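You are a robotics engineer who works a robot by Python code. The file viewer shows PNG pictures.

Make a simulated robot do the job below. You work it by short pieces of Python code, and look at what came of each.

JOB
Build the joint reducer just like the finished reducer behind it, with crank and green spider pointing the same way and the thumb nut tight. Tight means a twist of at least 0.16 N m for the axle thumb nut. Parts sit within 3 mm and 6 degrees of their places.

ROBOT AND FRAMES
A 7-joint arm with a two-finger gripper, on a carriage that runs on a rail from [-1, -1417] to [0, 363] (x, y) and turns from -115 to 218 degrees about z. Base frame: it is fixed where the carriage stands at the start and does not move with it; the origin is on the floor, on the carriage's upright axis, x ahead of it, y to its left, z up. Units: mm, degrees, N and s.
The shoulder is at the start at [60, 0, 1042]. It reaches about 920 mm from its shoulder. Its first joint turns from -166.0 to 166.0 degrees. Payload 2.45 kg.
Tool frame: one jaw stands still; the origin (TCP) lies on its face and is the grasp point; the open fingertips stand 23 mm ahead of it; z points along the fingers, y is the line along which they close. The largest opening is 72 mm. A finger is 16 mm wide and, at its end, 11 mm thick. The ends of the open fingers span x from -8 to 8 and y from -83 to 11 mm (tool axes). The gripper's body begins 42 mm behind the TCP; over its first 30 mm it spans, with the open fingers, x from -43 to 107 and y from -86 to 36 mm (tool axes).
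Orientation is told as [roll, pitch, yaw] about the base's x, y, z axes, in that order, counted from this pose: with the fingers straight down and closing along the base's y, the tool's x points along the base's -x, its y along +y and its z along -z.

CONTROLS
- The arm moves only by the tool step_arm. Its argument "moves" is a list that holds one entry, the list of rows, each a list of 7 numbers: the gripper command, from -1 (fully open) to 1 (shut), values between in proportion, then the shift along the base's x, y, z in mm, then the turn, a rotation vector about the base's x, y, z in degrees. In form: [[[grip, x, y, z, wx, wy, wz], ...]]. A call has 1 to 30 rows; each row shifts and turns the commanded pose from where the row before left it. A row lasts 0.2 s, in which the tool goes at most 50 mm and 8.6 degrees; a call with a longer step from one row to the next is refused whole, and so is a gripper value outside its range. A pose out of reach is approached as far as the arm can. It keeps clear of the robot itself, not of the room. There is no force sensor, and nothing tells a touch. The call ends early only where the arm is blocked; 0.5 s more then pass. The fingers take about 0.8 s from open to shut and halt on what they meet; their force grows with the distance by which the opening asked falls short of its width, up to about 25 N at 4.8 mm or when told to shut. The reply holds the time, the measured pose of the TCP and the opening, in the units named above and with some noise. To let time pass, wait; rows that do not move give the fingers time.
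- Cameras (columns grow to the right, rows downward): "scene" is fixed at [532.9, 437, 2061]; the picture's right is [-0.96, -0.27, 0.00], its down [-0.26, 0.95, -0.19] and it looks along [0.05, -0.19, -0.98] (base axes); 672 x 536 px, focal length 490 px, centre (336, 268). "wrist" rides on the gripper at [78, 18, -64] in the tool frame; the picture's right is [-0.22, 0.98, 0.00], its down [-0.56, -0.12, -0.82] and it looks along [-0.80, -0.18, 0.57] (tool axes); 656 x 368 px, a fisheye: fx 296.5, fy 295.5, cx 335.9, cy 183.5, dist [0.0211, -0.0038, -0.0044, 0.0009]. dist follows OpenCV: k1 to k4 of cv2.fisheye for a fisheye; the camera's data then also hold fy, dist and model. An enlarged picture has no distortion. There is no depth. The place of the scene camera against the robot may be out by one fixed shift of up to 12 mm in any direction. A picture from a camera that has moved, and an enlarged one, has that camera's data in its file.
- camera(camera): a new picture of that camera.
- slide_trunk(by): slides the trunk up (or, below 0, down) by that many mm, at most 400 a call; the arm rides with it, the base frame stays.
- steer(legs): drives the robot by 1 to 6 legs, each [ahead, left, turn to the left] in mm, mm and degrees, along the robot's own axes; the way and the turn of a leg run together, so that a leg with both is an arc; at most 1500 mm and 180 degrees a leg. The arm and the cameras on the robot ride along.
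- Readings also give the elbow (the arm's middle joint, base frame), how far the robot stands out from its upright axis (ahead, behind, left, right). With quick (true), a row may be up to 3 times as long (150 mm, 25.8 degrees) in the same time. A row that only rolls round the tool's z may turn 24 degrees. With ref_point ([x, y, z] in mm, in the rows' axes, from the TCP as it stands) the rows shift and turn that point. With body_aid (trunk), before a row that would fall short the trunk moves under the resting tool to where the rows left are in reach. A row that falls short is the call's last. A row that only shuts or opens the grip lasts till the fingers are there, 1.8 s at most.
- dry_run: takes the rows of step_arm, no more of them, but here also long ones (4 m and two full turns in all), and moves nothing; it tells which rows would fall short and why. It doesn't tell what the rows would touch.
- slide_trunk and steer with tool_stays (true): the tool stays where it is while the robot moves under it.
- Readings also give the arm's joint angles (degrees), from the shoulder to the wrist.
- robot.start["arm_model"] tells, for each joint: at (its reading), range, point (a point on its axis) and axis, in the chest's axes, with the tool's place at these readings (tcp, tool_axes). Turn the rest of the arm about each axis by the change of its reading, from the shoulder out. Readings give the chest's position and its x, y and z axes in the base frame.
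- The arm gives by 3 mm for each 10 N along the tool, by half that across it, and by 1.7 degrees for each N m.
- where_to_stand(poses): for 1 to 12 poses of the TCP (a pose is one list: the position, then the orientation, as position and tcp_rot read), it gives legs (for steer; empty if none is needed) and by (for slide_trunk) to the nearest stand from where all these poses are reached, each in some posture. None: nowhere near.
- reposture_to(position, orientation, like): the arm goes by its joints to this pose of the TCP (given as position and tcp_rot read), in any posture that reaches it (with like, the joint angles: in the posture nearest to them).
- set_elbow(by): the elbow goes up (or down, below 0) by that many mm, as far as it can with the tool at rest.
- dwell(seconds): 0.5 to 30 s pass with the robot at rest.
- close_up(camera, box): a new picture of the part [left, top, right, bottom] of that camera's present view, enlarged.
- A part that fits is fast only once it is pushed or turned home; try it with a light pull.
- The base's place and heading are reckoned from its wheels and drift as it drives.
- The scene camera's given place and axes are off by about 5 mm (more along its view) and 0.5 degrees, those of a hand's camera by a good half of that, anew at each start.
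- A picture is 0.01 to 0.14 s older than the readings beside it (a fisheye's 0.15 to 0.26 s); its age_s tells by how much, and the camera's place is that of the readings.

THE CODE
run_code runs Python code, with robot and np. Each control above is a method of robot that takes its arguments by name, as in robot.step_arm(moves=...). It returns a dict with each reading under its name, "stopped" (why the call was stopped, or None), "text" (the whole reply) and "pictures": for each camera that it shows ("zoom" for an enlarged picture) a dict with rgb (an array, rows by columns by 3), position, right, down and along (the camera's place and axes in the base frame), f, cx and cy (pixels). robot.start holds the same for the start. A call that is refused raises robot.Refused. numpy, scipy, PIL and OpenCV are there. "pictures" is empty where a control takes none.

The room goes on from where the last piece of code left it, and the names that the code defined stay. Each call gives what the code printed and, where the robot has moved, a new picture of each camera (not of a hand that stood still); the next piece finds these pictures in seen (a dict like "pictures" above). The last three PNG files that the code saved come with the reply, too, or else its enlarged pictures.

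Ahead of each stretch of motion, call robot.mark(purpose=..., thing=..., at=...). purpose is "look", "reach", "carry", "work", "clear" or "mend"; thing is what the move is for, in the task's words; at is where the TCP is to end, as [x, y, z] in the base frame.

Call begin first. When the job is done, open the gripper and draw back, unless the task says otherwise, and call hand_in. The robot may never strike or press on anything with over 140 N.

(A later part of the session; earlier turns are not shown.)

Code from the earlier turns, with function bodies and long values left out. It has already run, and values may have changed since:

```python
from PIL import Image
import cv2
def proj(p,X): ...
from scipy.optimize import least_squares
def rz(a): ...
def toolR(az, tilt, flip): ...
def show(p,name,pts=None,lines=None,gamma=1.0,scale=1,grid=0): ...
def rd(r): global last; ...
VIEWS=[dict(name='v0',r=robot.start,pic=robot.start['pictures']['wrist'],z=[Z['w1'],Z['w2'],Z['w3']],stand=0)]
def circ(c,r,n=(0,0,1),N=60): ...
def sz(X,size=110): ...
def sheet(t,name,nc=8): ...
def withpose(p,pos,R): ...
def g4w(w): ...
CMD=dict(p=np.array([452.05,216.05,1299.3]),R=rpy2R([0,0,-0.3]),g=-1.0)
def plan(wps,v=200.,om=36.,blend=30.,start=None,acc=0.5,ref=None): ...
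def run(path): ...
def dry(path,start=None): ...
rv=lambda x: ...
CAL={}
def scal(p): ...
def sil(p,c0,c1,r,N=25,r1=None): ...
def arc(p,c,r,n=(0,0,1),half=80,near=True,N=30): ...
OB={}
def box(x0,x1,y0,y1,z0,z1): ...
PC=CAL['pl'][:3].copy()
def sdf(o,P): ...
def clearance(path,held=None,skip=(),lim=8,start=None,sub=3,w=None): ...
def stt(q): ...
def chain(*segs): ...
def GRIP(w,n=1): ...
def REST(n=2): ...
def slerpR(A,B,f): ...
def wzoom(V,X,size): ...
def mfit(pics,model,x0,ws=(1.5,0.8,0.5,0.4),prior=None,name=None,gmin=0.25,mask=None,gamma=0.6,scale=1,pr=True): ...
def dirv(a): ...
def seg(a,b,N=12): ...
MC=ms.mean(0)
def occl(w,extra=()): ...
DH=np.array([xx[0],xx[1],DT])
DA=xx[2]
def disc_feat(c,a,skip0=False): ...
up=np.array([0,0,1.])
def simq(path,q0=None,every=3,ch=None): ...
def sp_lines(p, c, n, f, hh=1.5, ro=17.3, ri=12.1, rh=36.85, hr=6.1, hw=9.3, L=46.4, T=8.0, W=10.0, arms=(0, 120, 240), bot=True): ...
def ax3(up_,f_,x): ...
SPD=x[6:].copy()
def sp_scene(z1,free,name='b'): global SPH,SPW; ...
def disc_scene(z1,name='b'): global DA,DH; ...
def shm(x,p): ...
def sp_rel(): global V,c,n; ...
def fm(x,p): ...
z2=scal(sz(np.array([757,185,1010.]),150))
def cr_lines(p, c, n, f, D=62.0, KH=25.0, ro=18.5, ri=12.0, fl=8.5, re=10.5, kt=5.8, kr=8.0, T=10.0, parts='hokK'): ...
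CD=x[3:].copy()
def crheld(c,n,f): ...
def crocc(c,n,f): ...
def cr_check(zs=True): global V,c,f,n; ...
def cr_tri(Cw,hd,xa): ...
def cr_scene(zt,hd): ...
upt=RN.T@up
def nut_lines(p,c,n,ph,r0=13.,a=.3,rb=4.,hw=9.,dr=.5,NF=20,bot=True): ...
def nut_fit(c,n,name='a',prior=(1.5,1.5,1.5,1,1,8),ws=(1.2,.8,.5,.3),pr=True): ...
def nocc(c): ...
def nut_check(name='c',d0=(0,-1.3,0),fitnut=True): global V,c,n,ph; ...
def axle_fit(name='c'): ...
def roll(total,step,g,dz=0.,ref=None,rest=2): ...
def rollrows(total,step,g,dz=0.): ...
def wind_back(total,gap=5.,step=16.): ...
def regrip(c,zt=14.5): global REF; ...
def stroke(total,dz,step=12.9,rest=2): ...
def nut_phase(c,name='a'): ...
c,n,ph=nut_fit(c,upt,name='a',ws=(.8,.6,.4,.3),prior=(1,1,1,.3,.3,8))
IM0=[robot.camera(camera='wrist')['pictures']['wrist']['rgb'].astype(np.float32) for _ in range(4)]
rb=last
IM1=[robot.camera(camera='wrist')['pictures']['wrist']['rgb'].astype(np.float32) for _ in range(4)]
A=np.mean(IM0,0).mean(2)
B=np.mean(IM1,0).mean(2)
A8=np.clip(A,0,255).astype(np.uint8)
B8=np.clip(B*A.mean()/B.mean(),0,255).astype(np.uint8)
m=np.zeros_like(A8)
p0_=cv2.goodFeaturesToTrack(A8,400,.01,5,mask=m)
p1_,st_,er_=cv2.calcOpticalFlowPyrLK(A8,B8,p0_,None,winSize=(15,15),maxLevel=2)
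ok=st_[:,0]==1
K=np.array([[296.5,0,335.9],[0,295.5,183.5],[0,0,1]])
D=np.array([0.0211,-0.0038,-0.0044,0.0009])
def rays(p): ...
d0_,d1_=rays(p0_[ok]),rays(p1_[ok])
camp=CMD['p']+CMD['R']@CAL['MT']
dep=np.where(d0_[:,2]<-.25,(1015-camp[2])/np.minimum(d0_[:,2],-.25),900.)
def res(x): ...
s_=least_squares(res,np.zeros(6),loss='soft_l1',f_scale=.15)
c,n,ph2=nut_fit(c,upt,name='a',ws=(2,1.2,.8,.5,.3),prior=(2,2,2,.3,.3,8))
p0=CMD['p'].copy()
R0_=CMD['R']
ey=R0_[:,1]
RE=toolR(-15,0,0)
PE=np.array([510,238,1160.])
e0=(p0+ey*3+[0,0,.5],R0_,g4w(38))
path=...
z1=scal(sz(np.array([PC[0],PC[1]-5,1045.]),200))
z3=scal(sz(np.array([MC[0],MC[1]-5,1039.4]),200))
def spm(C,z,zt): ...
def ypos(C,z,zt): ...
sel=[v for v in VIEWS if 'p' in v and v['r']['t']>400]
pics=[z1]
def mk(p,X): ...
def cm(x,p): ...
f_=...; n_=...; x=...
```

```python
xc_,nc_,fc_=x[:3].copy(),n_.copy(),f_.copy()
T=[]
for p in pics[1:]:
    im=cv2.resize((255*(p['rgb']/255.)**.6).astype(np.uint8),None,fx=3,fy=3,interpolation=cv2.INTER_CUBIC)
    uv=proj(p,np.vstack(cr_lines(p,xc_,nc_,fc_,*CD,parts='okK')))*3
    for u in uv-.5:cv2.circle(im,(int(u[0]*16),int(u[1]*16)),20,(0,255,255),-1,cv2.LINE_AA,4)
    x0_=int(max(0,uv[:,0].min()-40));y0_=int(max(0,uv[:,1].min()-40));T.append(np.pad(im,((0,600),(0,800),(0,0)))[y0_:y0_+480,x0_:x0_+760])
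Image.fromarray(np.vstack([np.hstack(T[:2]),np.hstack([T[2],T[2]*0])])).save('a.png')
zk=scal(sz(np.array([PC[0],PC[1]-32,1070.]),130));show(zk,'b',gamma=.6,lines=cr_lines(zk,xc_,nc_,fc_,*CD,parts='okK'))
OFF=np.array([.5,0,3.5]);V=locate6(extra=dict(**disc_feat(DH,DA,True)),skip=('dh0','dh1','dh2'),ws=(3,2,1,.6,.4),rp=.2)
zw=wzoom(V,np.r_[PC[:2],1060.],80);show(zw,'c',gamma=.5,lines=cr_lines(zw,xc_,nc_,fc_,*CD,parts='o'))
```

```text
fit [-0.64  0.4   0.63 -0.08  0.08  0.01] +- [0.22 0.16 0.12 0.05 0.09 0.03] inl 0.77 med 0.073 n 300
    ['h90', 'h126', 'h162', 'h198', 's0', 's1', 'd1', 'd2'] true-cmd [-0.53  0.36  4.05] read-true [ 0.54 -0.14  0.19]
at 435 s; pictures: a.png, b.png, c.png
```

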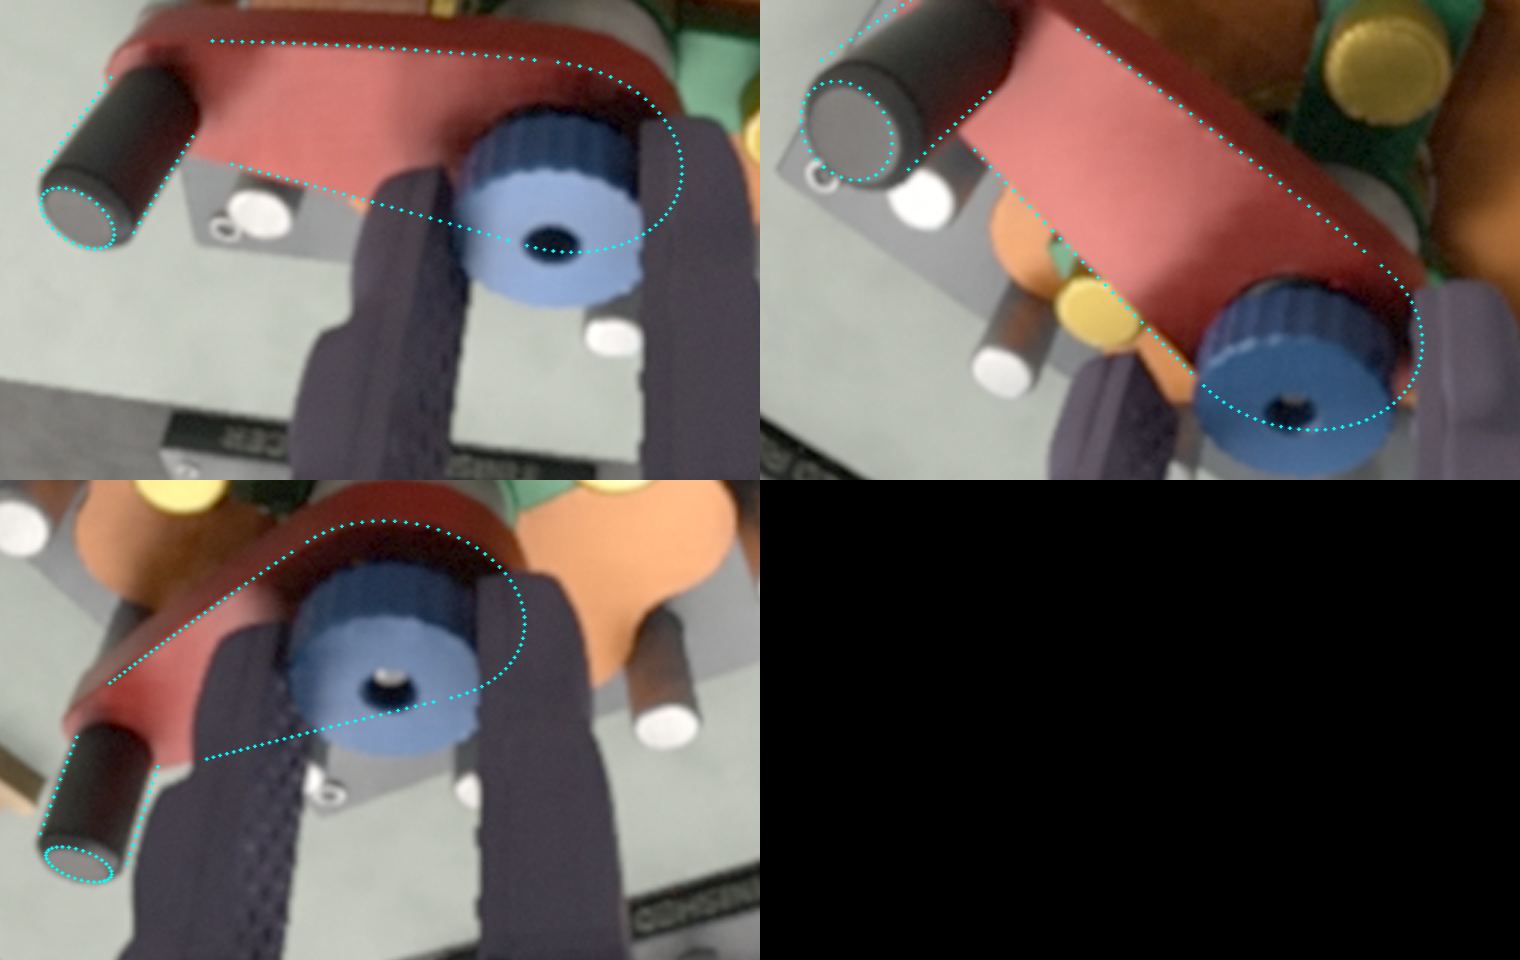

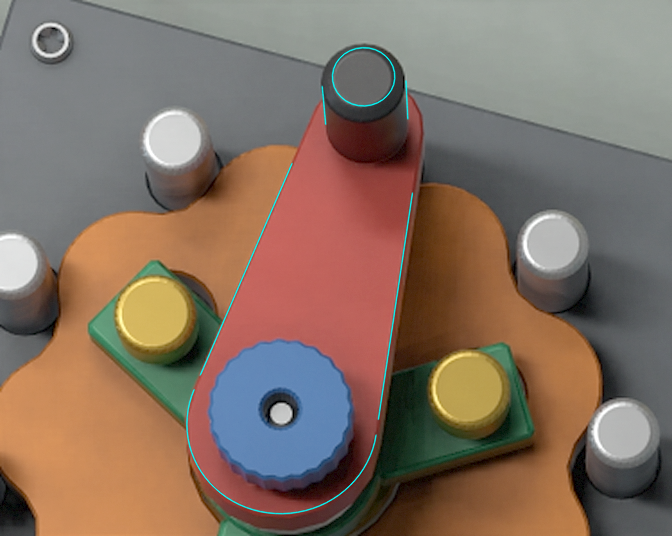

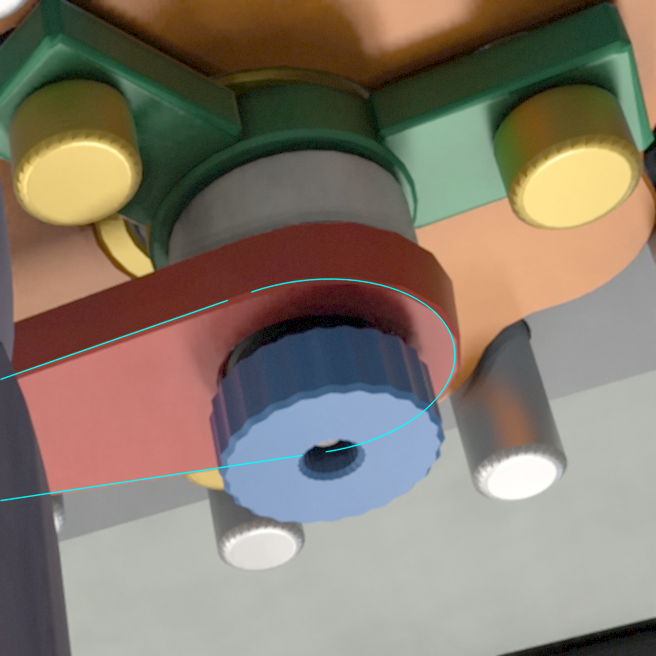

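```python
def cr2(p,c,n,f,T=9.,ro=18.1,re=10.68,D=62.5,KH=26.43,kt=5.92,ch=.5):
    s=np.cross(n,f);K=c+f*D;al=np.arcsin((ro-re)/D);a=np.pi/2-al;o=[];cam=np.array(p['position'])
    t=np.linspace(a,2*np.pi-a,44);o+=[c+ro*(np.outer(np.cos(t),f)+np.outer(np.sin(t),s))]
    for g in(1,-1):
        u=f*np.cos(a)+g*s*np.sin(a);A=c+u*ro;B=K+u*re;o+=[seg(A+(B-A)*.05,A+(B-A)*.85,30)]
        if p.get('side')==g:o+=[seg(A+(B-A)*.02,A+(B-A)*.95,30)+u*ch-n*(T-ch)]
    o+=[circ(K+n*KH,kt,n,N=30)]+sil(p,K+n*3,K+n*(KH-3),8.,N=12)
    return o
zk1=scal(sz(xc_+fc_*55+nc_*12,70));zk2=scal(sz(xc_+fc_*8,70))
zw=wzoom(V,np.r_[PC[:2],1062.]+dirv(270)*14,75);zw['V']=V;zw['side']=-1
P_=[zk1,zk2,zw]
for t in(406.8,409.9,414.0,422.4,426.7):
    v=[v for v in sel if abs(v['r']['t']-t)<.05][-1];p=withpose(v['pic'],*v['cam']);p['V']=v;P_.append(p)
for p in P_[2:]:
    d=np.array(p['position'])-xc_;sd=d@np.cross(nc_,fc_);p['side']=int(np.sign(sd)) if abs(sd)>40 else 0
def mk(p,X):
    o=np.array(p['position']);ln=(o+np.linspace(.5,.995,120)[:,None,None]*(X-o)[None]).reshape(-1,3)
    K=xc_+fc_*62.5
    oc=[('c',PC[:2],14.3,1068.5,1080.3)]
    m=np.min([sdf(b,ln) for b in oc],0).reshape(120,-1).min(0)<.3
    if 'V' in p:
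        v=p['V'];m|=occl(v['r']['width'])(dict(position=v['R'].T@(o-v['p'])),(X-v['p'])@v['R'])
    return m
for sub,nm in((P_,'t'),(P_[:3],'a'),(P_[:2]+P_[3:],'t')):
    x=mfit(sub,lambda x,p:cr2(p,x[:3],*ax3(nc_,fc_,x[3:6]),T=x[6]),np.r_[xc_+[0,0,.3],0,0,0,9.],ws=(1.2,.8,.5,.4),prior=(1,1,1.5,2,2,2,1),mask=mk,name=nm)
    n_,f_=ax3(nc_,fc_,x[3:6]);print('hub',x[:3],'tilt',np.degrees(np.arccos(n_[2])),n_,'heading',np.degrees(np.arctan2(f_[1],f_[0]))%360,'knob foot',x[:3]+f_*62.5)
# the model's crank, from the scene and earlier low side views
zm1=scal(sz(np.array([MC[0],MC[1]-30,1066.]),120));Pm=[zm1]
for t in(280.3,303.6,317.7,321.7,335.9):
    v=[v for v in VIEWS if 'p' in v and abs(v['r']['t']-t)<.05][-1];p=withpose(v['pic'],*v['cam']);p['V']=v;Pm.append(p)
T=[]
for p in Pm[1:]:
    uv=proj(p,np.vstack(cr2(p,np.r_[MC[:2],1058.7],up,dirv(269.8))));m_=uv.mean(0);k=5
    im=cv2.warpAffine((255*(p['rgb']/255.)**.6).astype(np.uint8),np.array([[k,0,250-k*(m_[0]-.5)],[0,k,160-k*(m_[1]-.5)]]),(500,320),flags=cv2.INTER_CUBIC)
    for u in (uv-m_)*k+[250,160]:cv2.circle(im,(int(u[0]*16),int(u[1]*16)),14,(0,255,255),-1,cv2.LINE_AA,4)
    T.append(im)
Image.fromarray(np.vstack([np.hstack(T[:3]),np.hstack(T[3:]+[T[0]*0])])).save('b.png')
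xm=mfit(zm1,lambda x,p:cr2(p,np.r_[MC[:2]+x[:2],x[2]],*ax3(up,dirv(269.8),x[3:6])),[0,0,1058.7,0,0,0],ws=(2,1.2,.8,.5),prior=(.1,.1,2,4,4,2),name='t');print(ax3(up,dirv(269.8),xm[3:6]))
```

```text
fit [ 636.78  251.37 1064.7    -0.24   -0.76    0.06    9.53] +- [0.04 0.03 0.07 0.1  0.08 0.05 0.08] inl 0.51 med 0.194 n 842
hub [ 636.78  251.37 1064.7 ] tilt 6.559858764651175 [ 0.02 -0.11  0.99] heading 270.83400322065893 knob foot [ 637.69  189.28 1057.62]
fit [ 636.95  251.39 1064.64    0.72    0.18   -0.23    9.87] +- [0.05 0.04 0.07 0.13 0.14 0.07 0.07] inl 0.89 med 0.072 n 272
hub [ 636.95  251.39 1064.64] tilt 5.867295343827471 [ 0.03 -0.1   0.99] heading 270.557651184019 knob foot [ 637.56  189.19 1058.58]
fit [ 636.99  251.13 1063.57   -0.13    0.38   -0.17    9.32] +- [0.03 0.04 0.09 0.1  0.1  0.05 0.12] inl 0.51 med 0.191 n 750
hub [ 636.99  251.13 1063.57] tilt 5.452366892841258 [ 0.02 -0.09  1.  ] heading 270.6219744552732 knob foot [ 637.67  188.9  1057.74]
fit [   0.04    0.04 1059.34    0.45   -0.48    0.16] +- [0.07 0.05 0.18 0.17 0.29 0.12] inl 0.81 med 0.049 n 133
(array([ 0.01, -0.01,  1.  ]), array([-0.  , -1.  , -0.01]))
at 435 s; pictures: a.png, b.png, t.png
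```

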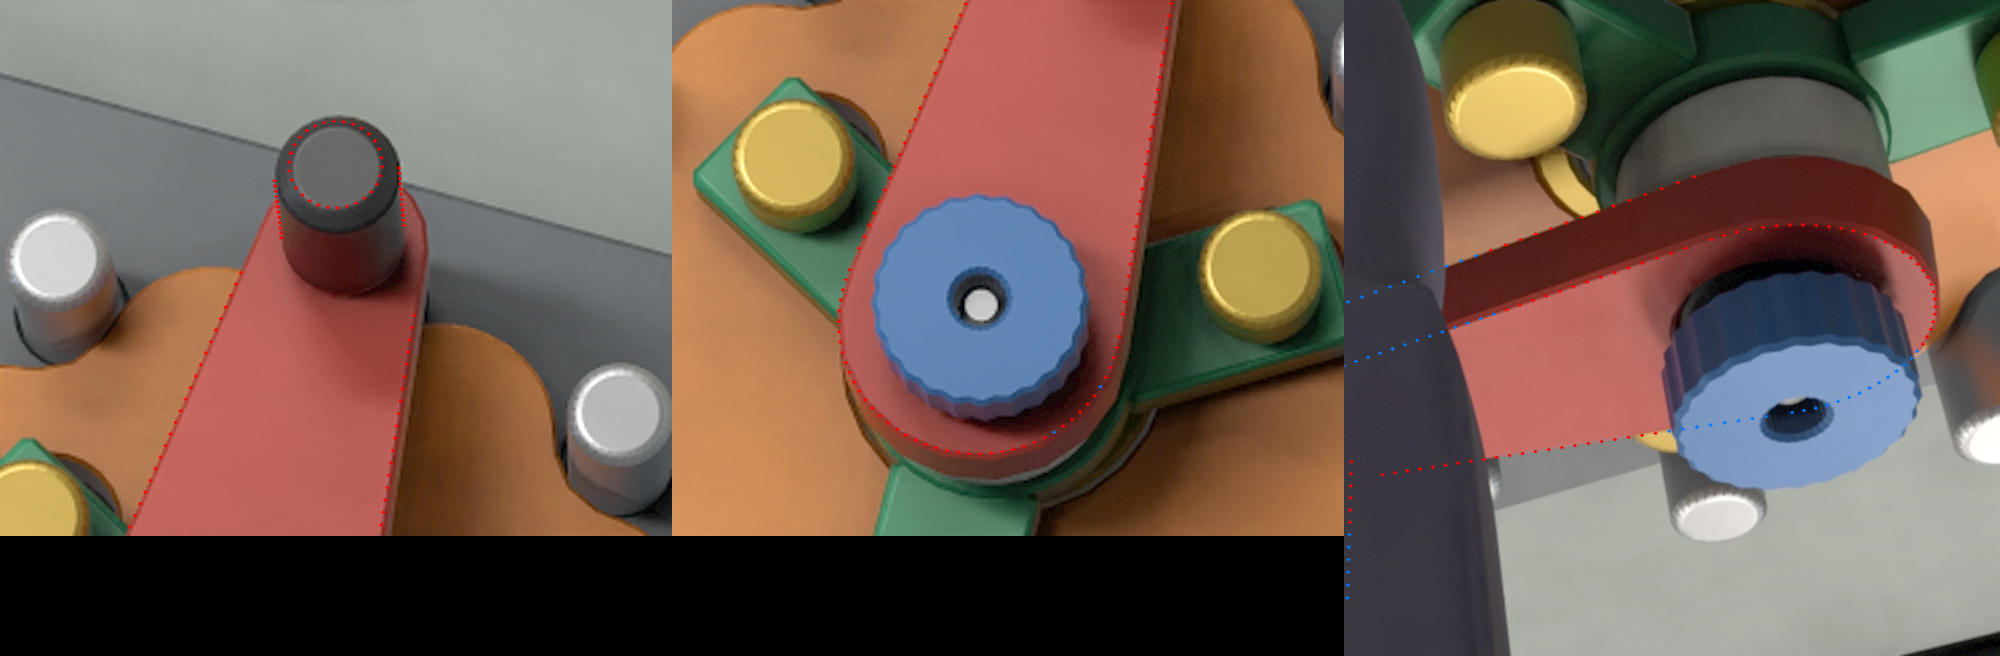

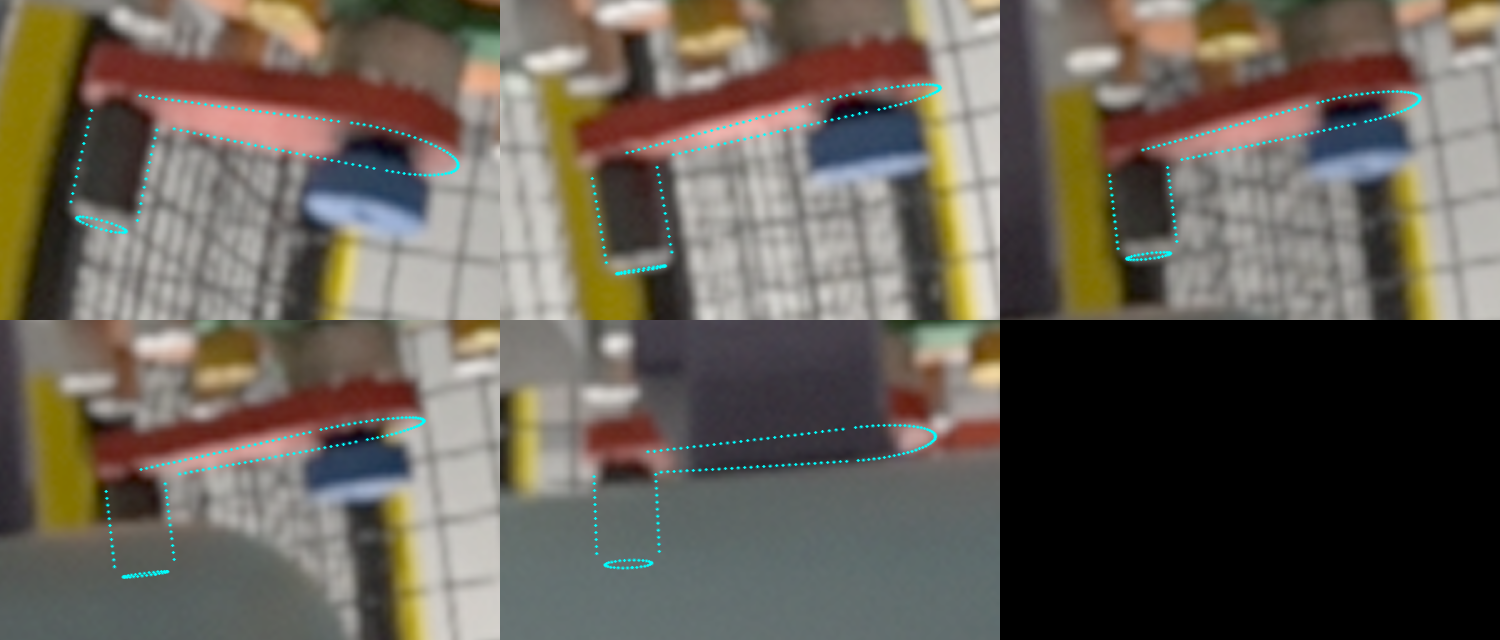

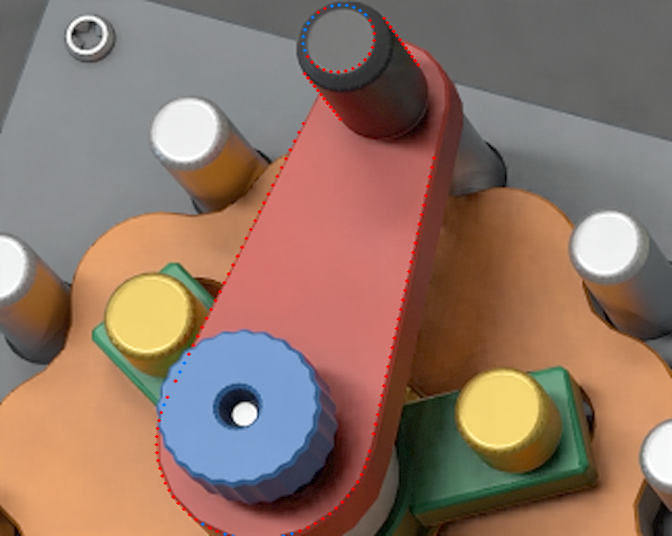

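```python
vs=[];seen_t=set()
for v in VIEWS[::-1]:
    if 'p' in v and v['r']['t']>340 and v['r']['t'] not in seen_t: seen_t.add(v['r']['t']);vs.append(v)
vs=vs[::-1];T=[]
def crpose(th,hd,roll=0.):
    Rr=rz(hd-270)@rv(np.array([th,roll,0.]));piv=np.array([636.6,251.85-15.5,1053.6]);c=np.array([636.6,251.85,1063.1])
    c=piv+rv(np.array([th,roll,0.]))@(c-piv)+[0,.55*th/6,0];return c,Rr@up,Rr@dirv(270)
for v in vs:
    p=withpose(v['pic'],*v['cam']);p['V']=v
    uvk=proj(p,crpose(4,270.5)[0]+dirv(270.5)*62.5+[0,0,22])[0]
    if not(0<uvk[1]<235 and 20<uvk[0]<630):print(v['r']['t'],'knob out of view');continue
    def mk2(p,X):
        o=np.array(p['position']);zt=v['p'][2]-14.6;ln=(o+np.linspace(.5,.995,120)[:,None,None]*(X-o)[None]).reshape(-1,3)
        m=sdf(('c',PC[:2],14.3,zt-10.5,zt+1),ln).reshape(120,-1).min(0)<.3
        return m|occl(v['r']['width'])(dict(position=v['R'].T@(o-v['p'])),(X-v['p'])@v['R'])
    res=[]
    for th0 in(2,4,6):
        x=mfit(p,lambda x,p:cr2(p,*crpose(*x)),[th0,270.5,1.],ws=(1.5,1,.6),prior=(4,2,1),mask=mk2,pr=False);res.append(x)
    print(v['r']['t'],v['r']['tcp_rot'][2],np.array(res).round(1).tolist())
    uv=proj(p,np.vstack(cr2(p,*crpose(*res[1]))));m_=(uv.min(0)+uv.max(0))/2;k=1.6
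    im=cv2.warpAffine((255*(p['rgb']/255.)**.6).astype(np.uint8),np.array([[k,0,200-k*(m_[0]-.5)],[0,k,150-k*(m_[1]-.5)]]),(400,300),flags=cv2.INTER_CUBIC)
    for u in (uv-m_)*k+[200,150]:cv2.circle(im,(int(u[0]*16),int(u[1]*16)),10,(0,255,255),-1,cv2.LINE_AA,4)
    cv2.putText(im,str(v['r']['t']),(2,14),0,.5,(255,255,0));T.append(im)
sheet(T,'a',4)
```

```text
344.4 knob out of view
348.5 knob out of view
349.8 knob out of view
351.5 knob out of view
353.0 knob out of view
357.3 -27.9 [[0.2, 271.1, -1.1], [7.5, 271.5, 0.2], [7.5, 271.5, 0.2]]
362.6 147.2 [[1.3, 271.6, 0.4], [4.8, 272.0, 0.4], [7.1, 270.8, 0.8]]
369.7 knob out of view
377.2 147.1 [[1.1, 272.1, 0.4], [4.9, 272.0, 0.3], [7.1, 270.9, 0.8]]
390.1 -42.3 [[8.1, 270.4, -1.0], [8.1, 270.4, -1.0], [8.1, 270.4, -1.0]]
395.0 147.1 [[0.8, 271.9, 0.3], [4.2, 272.1, 0.9], [6.5, 270.8, 1.4]]
406.8 25.5 [[6.5, 271.4, -0.2], [6.6, 271.4, -0.2], [6.6, 271.4, -0.2]]
409.9 -71.6 [[3.9, 271.6, 0.7], [3.9, 271.5, 0.7], [7.1, 270.8, 0.2]]
414.0 146.7 [[4.4, 270.8, 1.7], [4.4, 270.8, 1.8], [4.4, 270.8, 1.8]]
415.5 knob out of view
422.4 64.6 [[2.3, 268.5, 2.1], [3.9, 269.3, 1.3], [3.9, 269.3, 1.3]]
426.7 -17.2 [[5.6, 270.4, 1.6], [5.2, 269.7, 2.0], [5.2, 269.7, 2.0]]
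428.4 -39.1 [[5.0, 268.9, 2.6], [5.0, 268.9, 2.6], [5.0, 268.9, 2.6]]
435.1 -14.6 [[0.8, 266.8, 1.2], [0.9, 266.8, 1.2], [0.8, 266.8, 1.2]]
at 435 s; pictures: a.png
```

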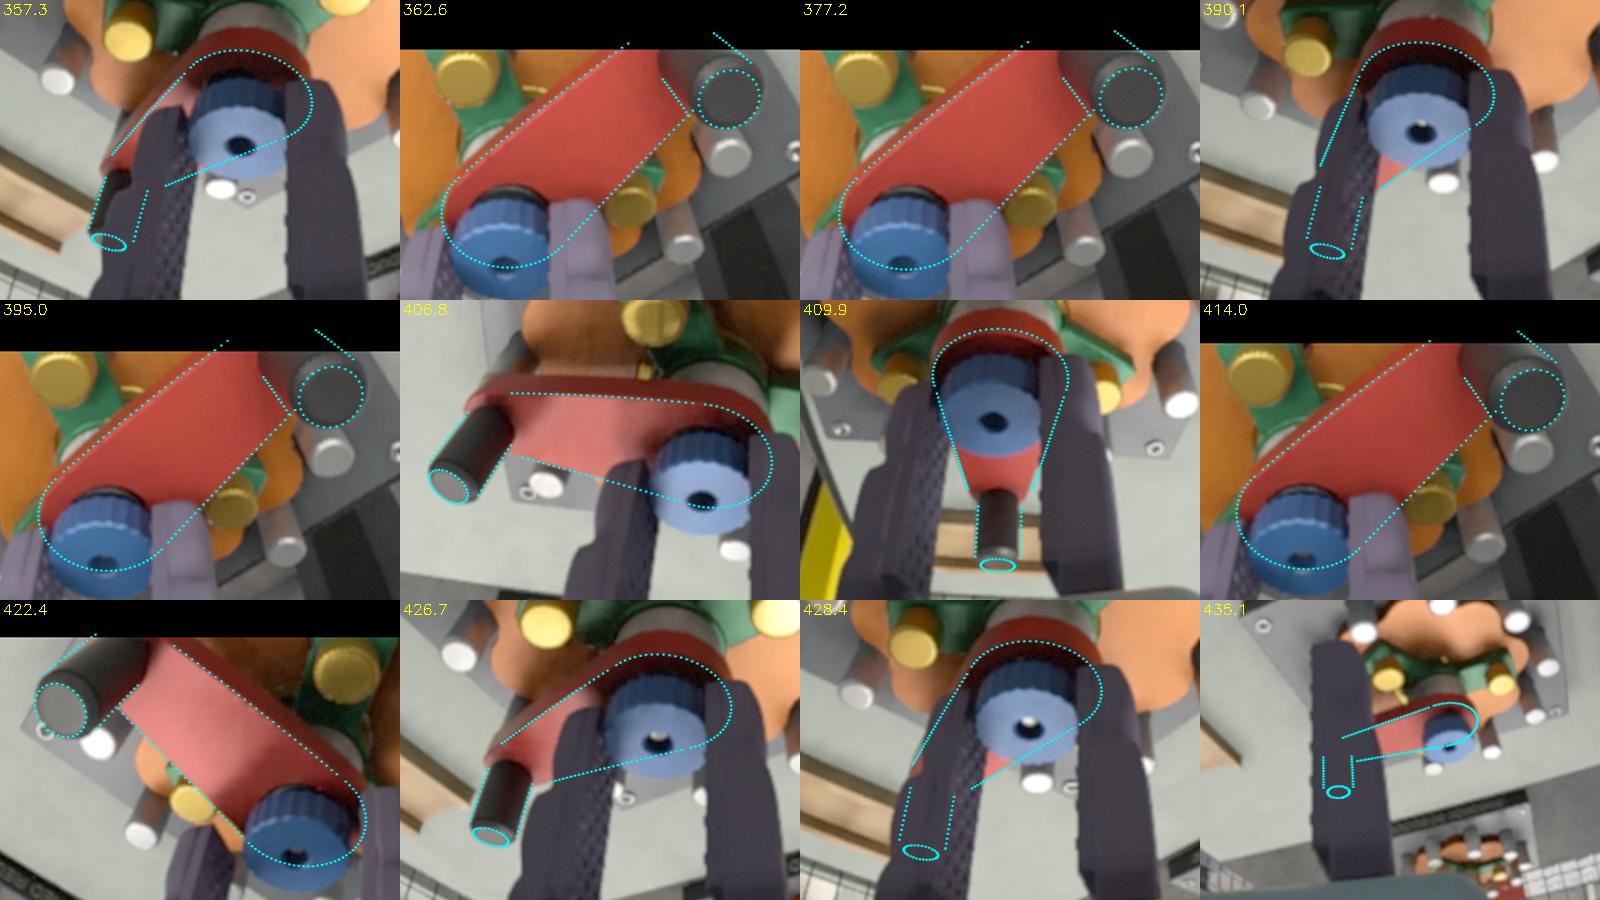

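```python
def cr3(p,c,n,f,sh):
    ro,re,D,KH,kt,kr,hf,Ts=sh
    s=np.cross(n,f);K=c+f*D;al=np.arcsin((ro-re)/D);a=np.pi/2-al;o=[]
    t=np.linspace(a,2*np.pi-a,60);o+=[c+ro*(np.outer(np.cos(t),f)+np.outer(np.sin(t),s))]
    for g in(1,-1):
        u=f*np.cos(a)+g*s*np.sin(a);A=c+u*ro;B=K+u*re;o+=[seg(A+(B-A)*.05,A+(B-A)*.78,30)]
        if p.get('side')==g:o+=[seg(A+(B-A)*.02,A+(B-A)*.95,40)+u*.5-n*Ts]
    o+=[arc(p,K+n*KH,kt,n,half=110,N=30),arc(p,K,kr,n,half=70,N=30),arc(p,K+n*(KH-hf),kr,n,half=80,near=False,N=30)]+sil(p,K+n*3,K+n*(KH-4),kr,N=10)
    return o
zA=dict(z2);zA['id']=0
zM=scal(sz(np.array([MC[0],MC[1]-28,1066.]),135));zM['id']=1
zB=scal(sz(np.array([PC[0],PC[1]-28,1068.]),135));zB['id']=2
zw['id']=2
def mk3(p,X):
    o=np.array(p['position']);ln=(o+np.linspace(.5 if 'V' in p else .96,.9995,160)[:,None,None]*(X-o)[None]).reshape(-1,3)
    m=np.zeros(len(X),bool)
    if p['id']>0:
        C=MC if p['id']==1 else PC;z0=1063.5 if p['id']==1 else 1068.8
        m=sdf(('c',C[:2],14.3,z0,z0+12),ln).reshape(160,-1).min(0)<.5
    if 'V' in p:
        v=p['V'];q=(X-v['p'])@v['R'];m|=occl(v['r']['width'],[box(-10,10,-1,19,-42,24)])(dict(position=v['R'].T@(o-v['p'])),q)
    return m
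def mod(x,p):
    sh=x[:8]
    if p['id']==0:return cr3(p,np.r_[x[8:10],1010.],up,dirv(x[10]),sh)
    if p['id']==1:return cr3(p,np.r_[x[11:13],1058.9],up,dirv(x[13]),sh)
    return cr3(p,x[14:17],*ax3(nc_,fc_,x[17:20]),sh)
x0=np.r_[18.1,10.68,62.5,26.4,5.9,8,2,9.4, 760,212.5,264.28, 922.45,210.7,269.8, 636.9,251.4,1064.6,.5,0,-.2]
pri=np.r_[.3,.3,.5,1,.3,.2,1,.6, 1,1,1, 1,1,1, 1,1,1,2,2,1]
for sub,nm in(([zA,zM,zB],'t'),([zA,zM,zB,zw],'a')):
    x=mfit(sub,mod,x0,ws=(.9,.6,.4,.3),prior=pri,mask=mk3,name=nm,gmin=.15)
    n_,f_=ax3(nc_,fc_,x[17:20]);print('hub',x[14:17],'tilt %.2f'%np.degrees(np.arccos(n_[2])),np.degrees(n_[:2]),'heading',np.degrees(np.arctan2(f_[1],f_[0]))%360)
```

```text
fit [  18.17   10.67   62.22   25.65    5.67    7.95    2.42    9.4   759.97  212.32  264.28  922.6   210.39  269.78  636.88  251.2  1064.67    0.17    0.83
   -0.19] +- [0.02 0.04 0.06 0.18 0.03 0.02 0.16 0.45 0.03 0.05 0.05 0.04 0.05 0.07 0.06 0.13 0.54 0.15 0.2  0.06] inl 0.88 med 0.046 n 655
hub [ 636.88  251.2  1064.67] tilt 5.08 [ 1.37 -4.89] heading 270.6095758961891
fit [  18.18   10.7    62.36   25.43    5.65    7.94    2.38    9.36  759.97  212.4   264.32  922.59  210.44  269.88  636.96  251.3  1064.59    1.      0.3
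   -0.34] +- [0.02 0.04 0.06 0.17 0.04 0.02 0.16 0.08 0.03 0.05 0.05 0.04 0.05 0.07 0.04 0.04 0.06 0.12 0.13 0.06] inl 0.89 med 0.064 n 737
hub [ 636.96  251.3  1064.59] tilt 5.86 [ 2.2  -5.42] heading 270.45488475544363
at 435 s; pictures: none, as the robot has not moved
```

```python
from PIL import Image
r = robot.camera(camera='scene')
p = r['pictures']['scene']
Image.fromarray(p['rgb']).resize((1344,1072),Image.LANCZOS).save('final_scene.png')
def projs(P,p=p):
    d=np.array(P,float)-np.array(p['position'])
    return (p['cx']+p['f']*d@np.array(p['right'])/(d@np.array(p['along'])), p['cy']+p['f']*d@np.array(p['down'])/(d@np.array(p['along'])))
u,v=projs((636,240,1060))
print(u,v)
z=robot.close_up(camera='scene',box=[int(u-56),int(v-45),int(u+56),int(v+45)])
Image.fromarray(z['pictures']['zoom']['rgb']).save('final_zoom.png')
w=robot.camera(camera='wrist')
Image.fromarray(w['pictures']['wrist']['rgb']).resize((1312,736),Image.LANCZOS).save('final_wrist.png')
print(w['text'])
```

```text
313.69064760891473 258.5665041567263
taken
at 435 s; pictures: final_scene.png, final_zoom.png, final_wrist.png
```

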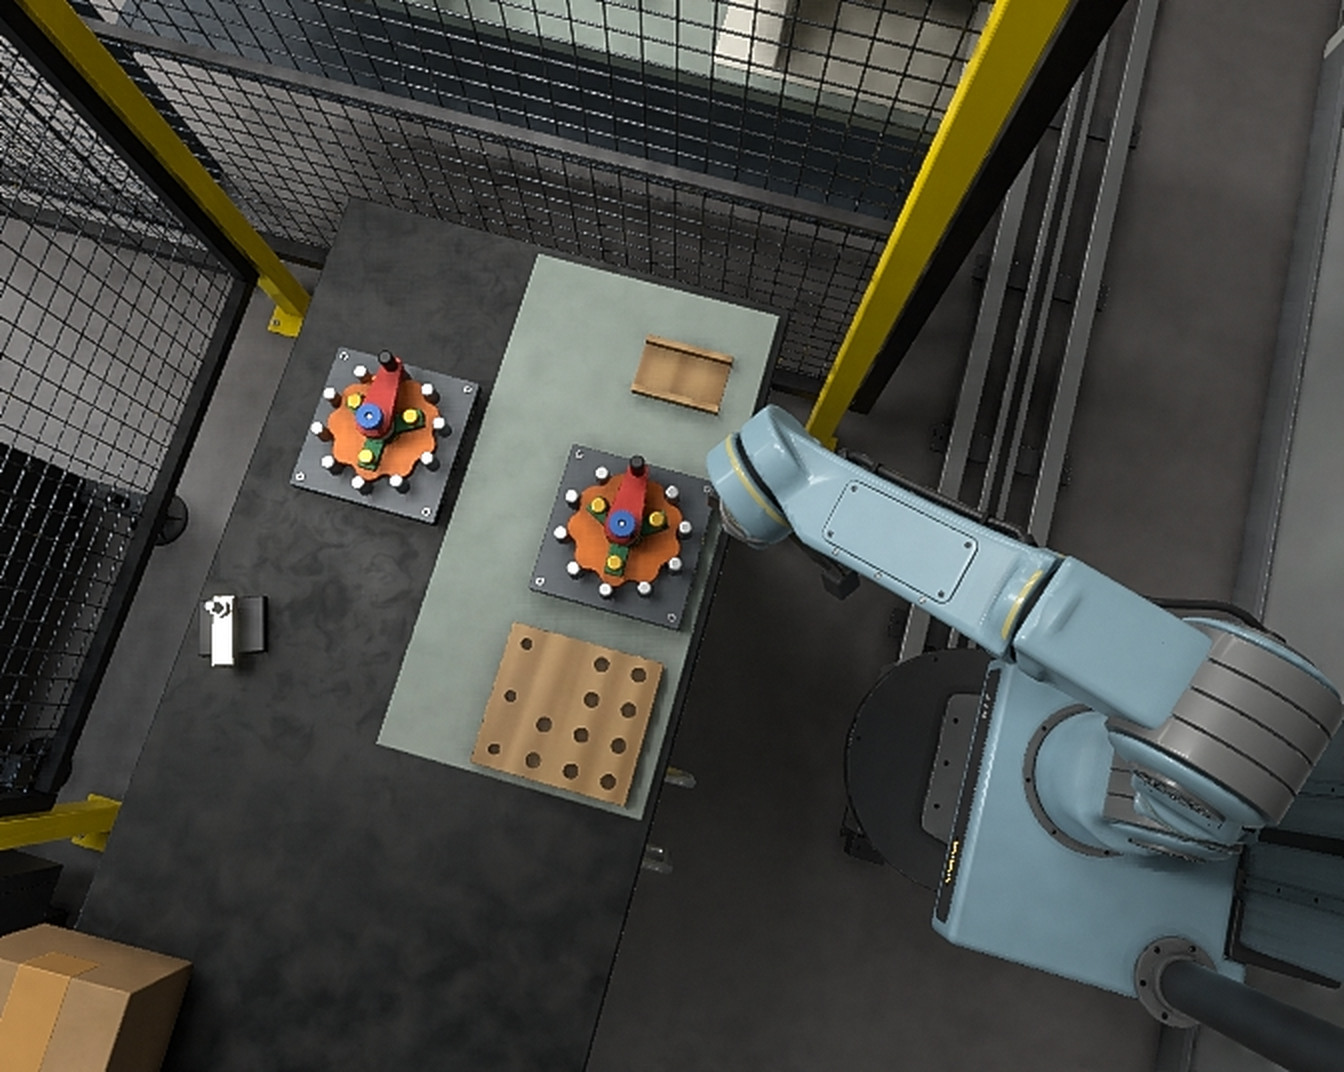

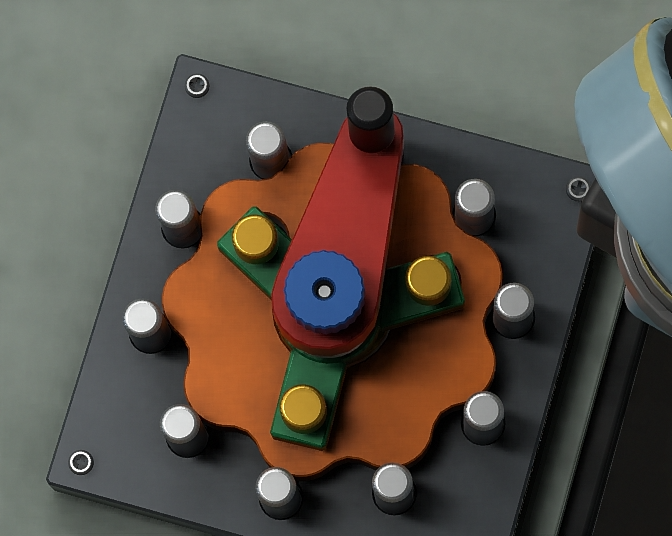

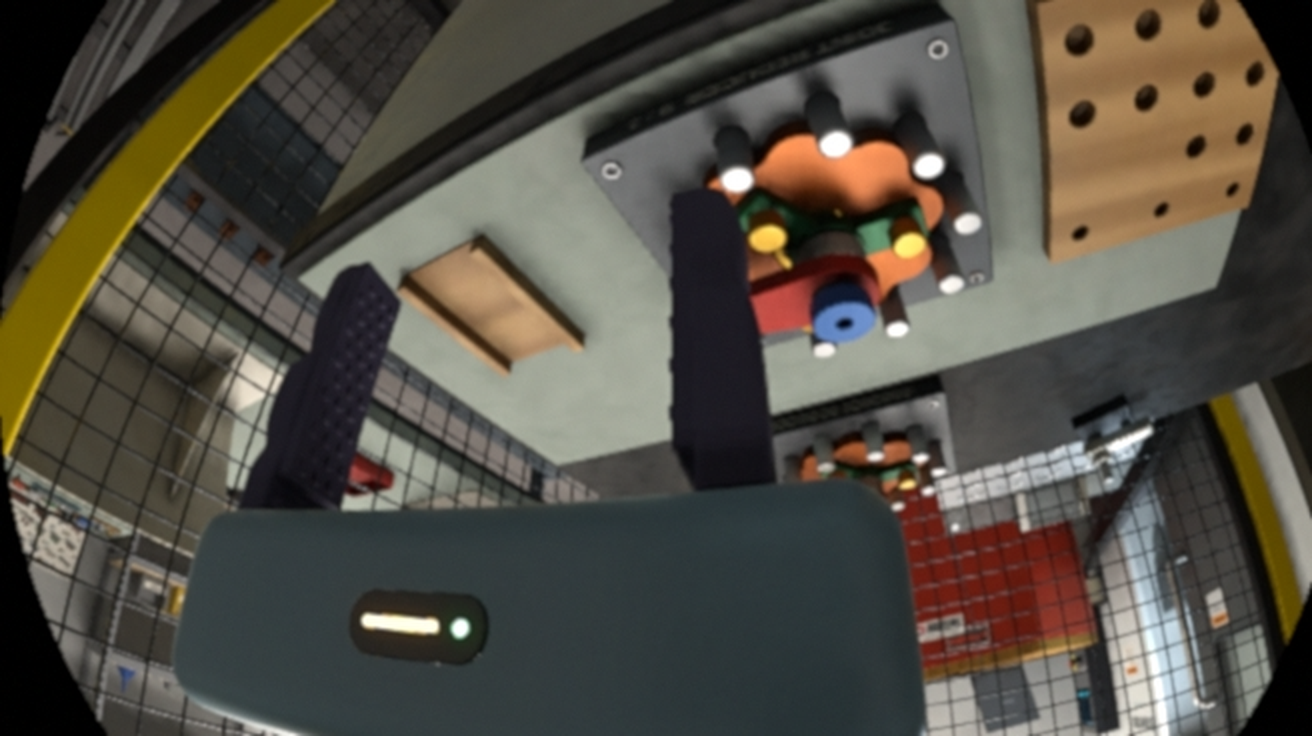

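```python
def zoomat(u,v,hw=56,hh=45,cam='scene'):
    z=robot.close_up(camera=cam,box=[int(u-hw),int(v-hh),int(u+hw),int(v+hh)])
    return z['pictures']['zoom']
zm=zoomat(192,212); zb=zoomat(313,258)
Image.fromarray(np.hstack([zm['rgb'],zb['rgb']])).save('cmp.png')
zw=robot.close_up(camera='wrist',box=[360,100,470,190])['pictures']['zoom']
Image.fromarray(zw['rgb']).save('cmpw.png')
import inspect
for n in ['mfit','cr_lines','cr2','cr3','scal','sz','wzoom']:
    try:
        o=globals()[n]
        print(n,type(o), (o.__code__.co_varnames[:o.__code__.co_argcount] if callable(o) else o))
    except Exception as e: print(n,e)
```

```text
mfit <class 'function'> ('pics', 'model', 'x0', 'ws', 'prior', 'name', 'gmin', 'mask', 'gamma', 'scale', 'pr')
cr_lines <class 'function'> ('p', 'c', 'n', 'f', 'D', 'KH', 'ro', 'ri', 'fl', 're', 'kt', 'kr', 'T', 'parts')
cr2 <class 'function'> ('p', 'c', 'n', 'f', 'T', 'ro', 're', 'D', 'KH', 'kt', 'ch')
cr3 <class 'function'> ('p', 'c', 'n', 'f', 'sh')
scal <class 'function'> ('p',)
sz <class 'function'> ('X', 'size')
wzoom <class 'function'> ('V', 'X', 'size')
at 435 s; pictures: cmp.png, cmpw.png
```

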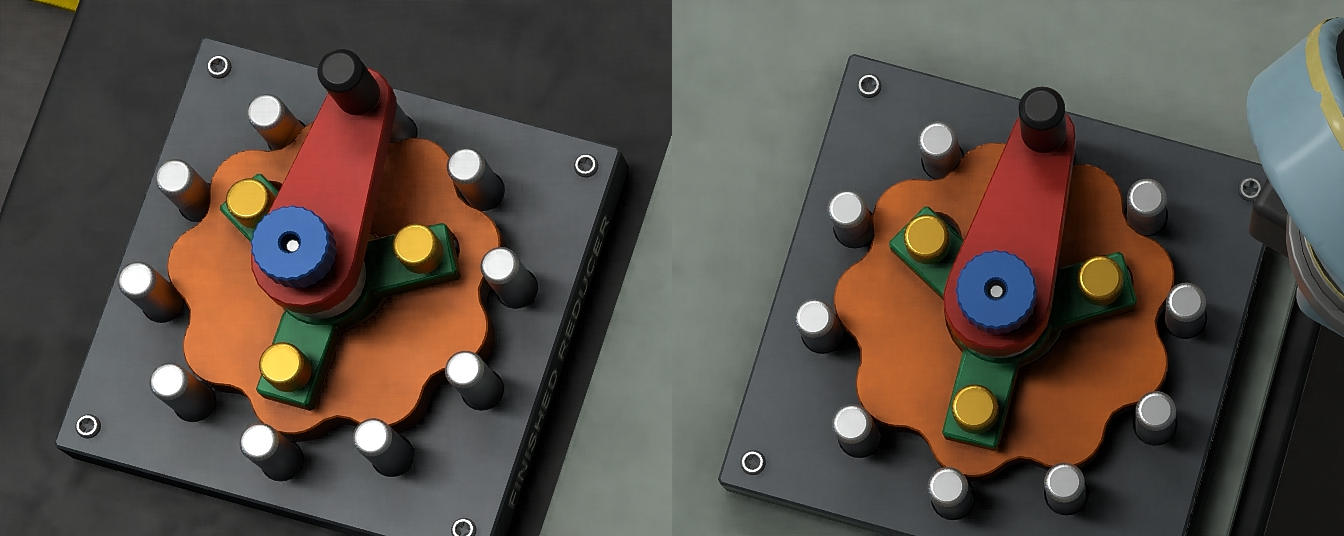

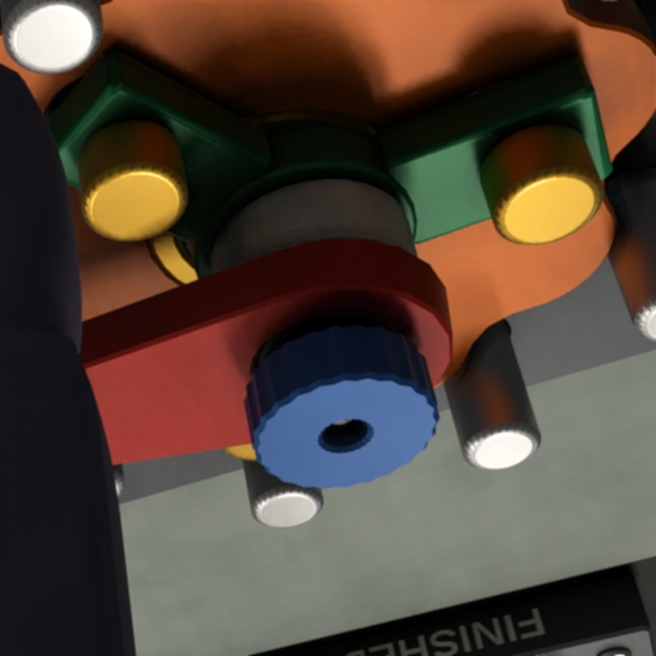

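```python
import cv2
def ray(p,u,v):
    d=np.array(p['along'])+np.array(p['right'])*(u-p['cx'])/p['f']+np.array(p['down'])*(v-p['cy'])/p['f']
    return np.array(p['position']),d/np.linalg.norm(d)
def grab(u,v,hw=20,n=6):
    ims=[]
    for i in range(n):
        z=robot.close_up(camera='scene',box=[int(u-hw),int(v-hw),int(u+hw),int(v+hw)])['pictures']['zoom']
        ims.append(z['rgb'].astype(float))
    z=dict(z); z['rgb']=np.mean(ims,0)
    return z
A_=grab(184.5,208); B_=grab(311,261.5)
print(A_['rgb'].shape,A_['f'])
Image.fromarray(np.hstack([A_['rgb'],B_['rgb']]).clip(0,255).astype(np.uint8)).save('nuts.png')
```

```text
(536, 672, 3) 6569.9
at 435 s; pictures: nuts.png
```

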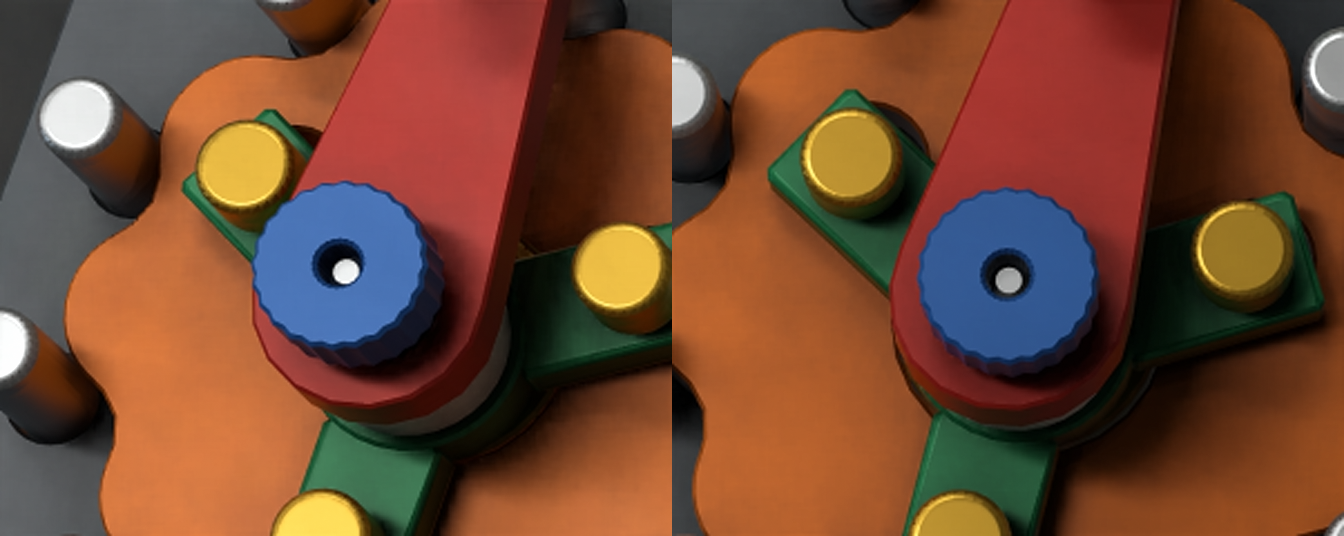

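```python
from scipy import ndimage as ndi
def hit(p,u,v,z):
    o,d=ray(p,u,v); return o+d*(z-o[2])/d[2]
def meas(Z,u0,v0,ztop=1080.):
    I=Z['rgb']; 
    # tip
    g=I.min(2); yy,xx=np.mgrid[:g.shape[0],:g.shape[1]]
    m=((xx-u0)**2+(yy-v0)**2<22**2)
    pk=np.median(g[((xx-u0)**2+(yy-v0)**2<6**2)])
    w=np.clip((g-0.3*pk)/(0.4*pk),0,1)*m
    tu,tv=(w*xx).sum()/w.sum(),(w*yy).sum()/w.sum()
    # nut top face
    b=I[...,2]; ring=((xx-u0)**2+(yy-v0)**2<60**2)&((xx-u0)**2+(yy-v0)**2>45**2)
    bb=np.median(b[ring])
    mk=(b>0.72*bb)&(b>1.6*I[...,0])&((xx-u0)**2+(yy-v0)**2<120**2)
    lab,n=ndi.label(mk); k=np.argmax(np.bincount(lab[lab>0])); mk=lab==k
    full=ndi.binary_fill_holes(mk); hole=full&~mk
    cu,cv=xx[full].mean(),yy[full].mean(); hu,hv=xx[hole].mean(),yy[hole].mean()
    out=[]
    for (a,c) in [(cu,cv),(hu,hv)]:
        C=hit(Z,a,c,ztop); T=hit(Z,tu,tv,ztop)
        o,d=ray(Z,tu,tv); s=d[:2]/-d[2]   # lateral per mm of depth
        off=(C-T)[:2]
        out.append((round(float(off@s/(s@s)),2), round(float(np.cross(s/np.linalg.norm(s),off)),2)))
    return dict(tip=(round(tu,1),round(tv,1)),top=(round(cu,1),round(cv,1)),hole=(round(hu,1),round(hv,1)),depth_side=out,tan=round(float(np.linalg.norm(s)),3),area=w.sum())
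print('model',meas(A_,345,271)); print('build',meas(B_,337,280))
```

```text
model {'tip': (np.float64(345.8), np.float64(271.4)), 'top': (np.float64(337.4), np.float64(263.1)), 'hole': (np.float64(337.6), np.float64(263.0)), 'depth_side': [(4.24, 0.03), (4.19, 0.0)], 'tan': 0.459, 'area': np.float64(511.85848400556324)}
build {'tip': (np.float64(336.4), np.float64(280.1)), 'top': (np.float64(333.6), np.float64(273.9)), 'hole': (np.float64(334.3), np.float64(273.9)), 'depth_side': [(4.83, 0.19), (4.7, 0.1)], 'tan': 0.216, 'area': np.float64(546.9093843098311)}
at 435 s; pictures: none, as the robot has not moved
```

```python
def rect(Z,C,half=6.,n=480,z=1080.):
    xs=np.linspace(-half,half,n)
    o=np.array(Z['position']); s=(np.array(C[:2])-o[:2]); s/=np.linalg.norm(s); t=np.array([-s[1],s[0]])
    X=C[0]+xs[None,:]*t[0]+xs[:,None]*(-s[0]); Y=C[1]+xs[None,:]*t[1]+xs[:,None]*(-s[1])
    d=np.stack([X-o[0],Y-o[1],np.full_like(X,z-o[2])],-1)
    w=d@np.array(Z['along']); u=Z['cx']+Z['f']*(d@np.array(Z['right']))/w; v=Z['cy']+Z['f']*(d@np.array(Z['down']))/w
    return cv2.remap(Z['rgb'].astype(np.float32),u.astype(np.float32),v.astype(np.float32),cv2.INTER_CUBIC),xs
Ca=hit(A_,337.4,263.1,1080.); Cb=hit(B_,333.6,273.9,1080.)
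ra,xs=rect(A_,Ca,16,640); rb,_=rect(B_,Cb,16,640)
Image.fromarray((255*(np.hstack([ra,rb]).clip(0,255)/255)**0.7).astype(np.uint8)).save('nuts_rect.png')
def edges(prof,xs,thr):
    e=[]
    for i in range(len(prof)-1):
        if (prof[i]-thr)*(prof[i+1]-thr)<0: e.append(round(float(xs[i]+(xs[i+1]-xs[i])*(thr-prof[i])/(prof[i+1]-prof[i])),2))
    return e
for nm,rr in [('model',ra),('build',rb)]:
    g=rr.min(2); pr=g[:,310:330].mean(1); pk=pr[280:400].max()
    e=edges(pr,xs,0.5*pk); e=[x for x in e if abs(x)<5]
    mid=int(np.interp(np.mean(e),xs,np.arange(640)))
    e2=[x for x in edges(g[mid-10:mid+10].mean(0),xs,0.5*pk) if abs(x)<5]
    b=rr[...,2]; bb=np.median(b[130:200,300:340])
    print(nm,'along',e,'across',e2,'blue along',edges(b[:,310:330].mean(1),xs,0.75*bb),'blue across',edges(b[310:330].mean(0),xs,0.75*bb))
```

```text
model along [-0.04, 3.87] across [-1.98, 1.99] blue along [-13.11, -4.06, -0.02, 3.95, 4.25, 13.14] blue across [-13.14, -4.11, 4.09, 13.14]
build along [-0.88, 3.09] across [-2.19, 1.8] blue along [-13.2, -3.96, -0.83, 3.03, 4.12, 13.17] blue across [-13.34, -4.2, -1.8, 1.38, 3.95, 13.3]
at 435 s; pictures: nuts_rect.png
```

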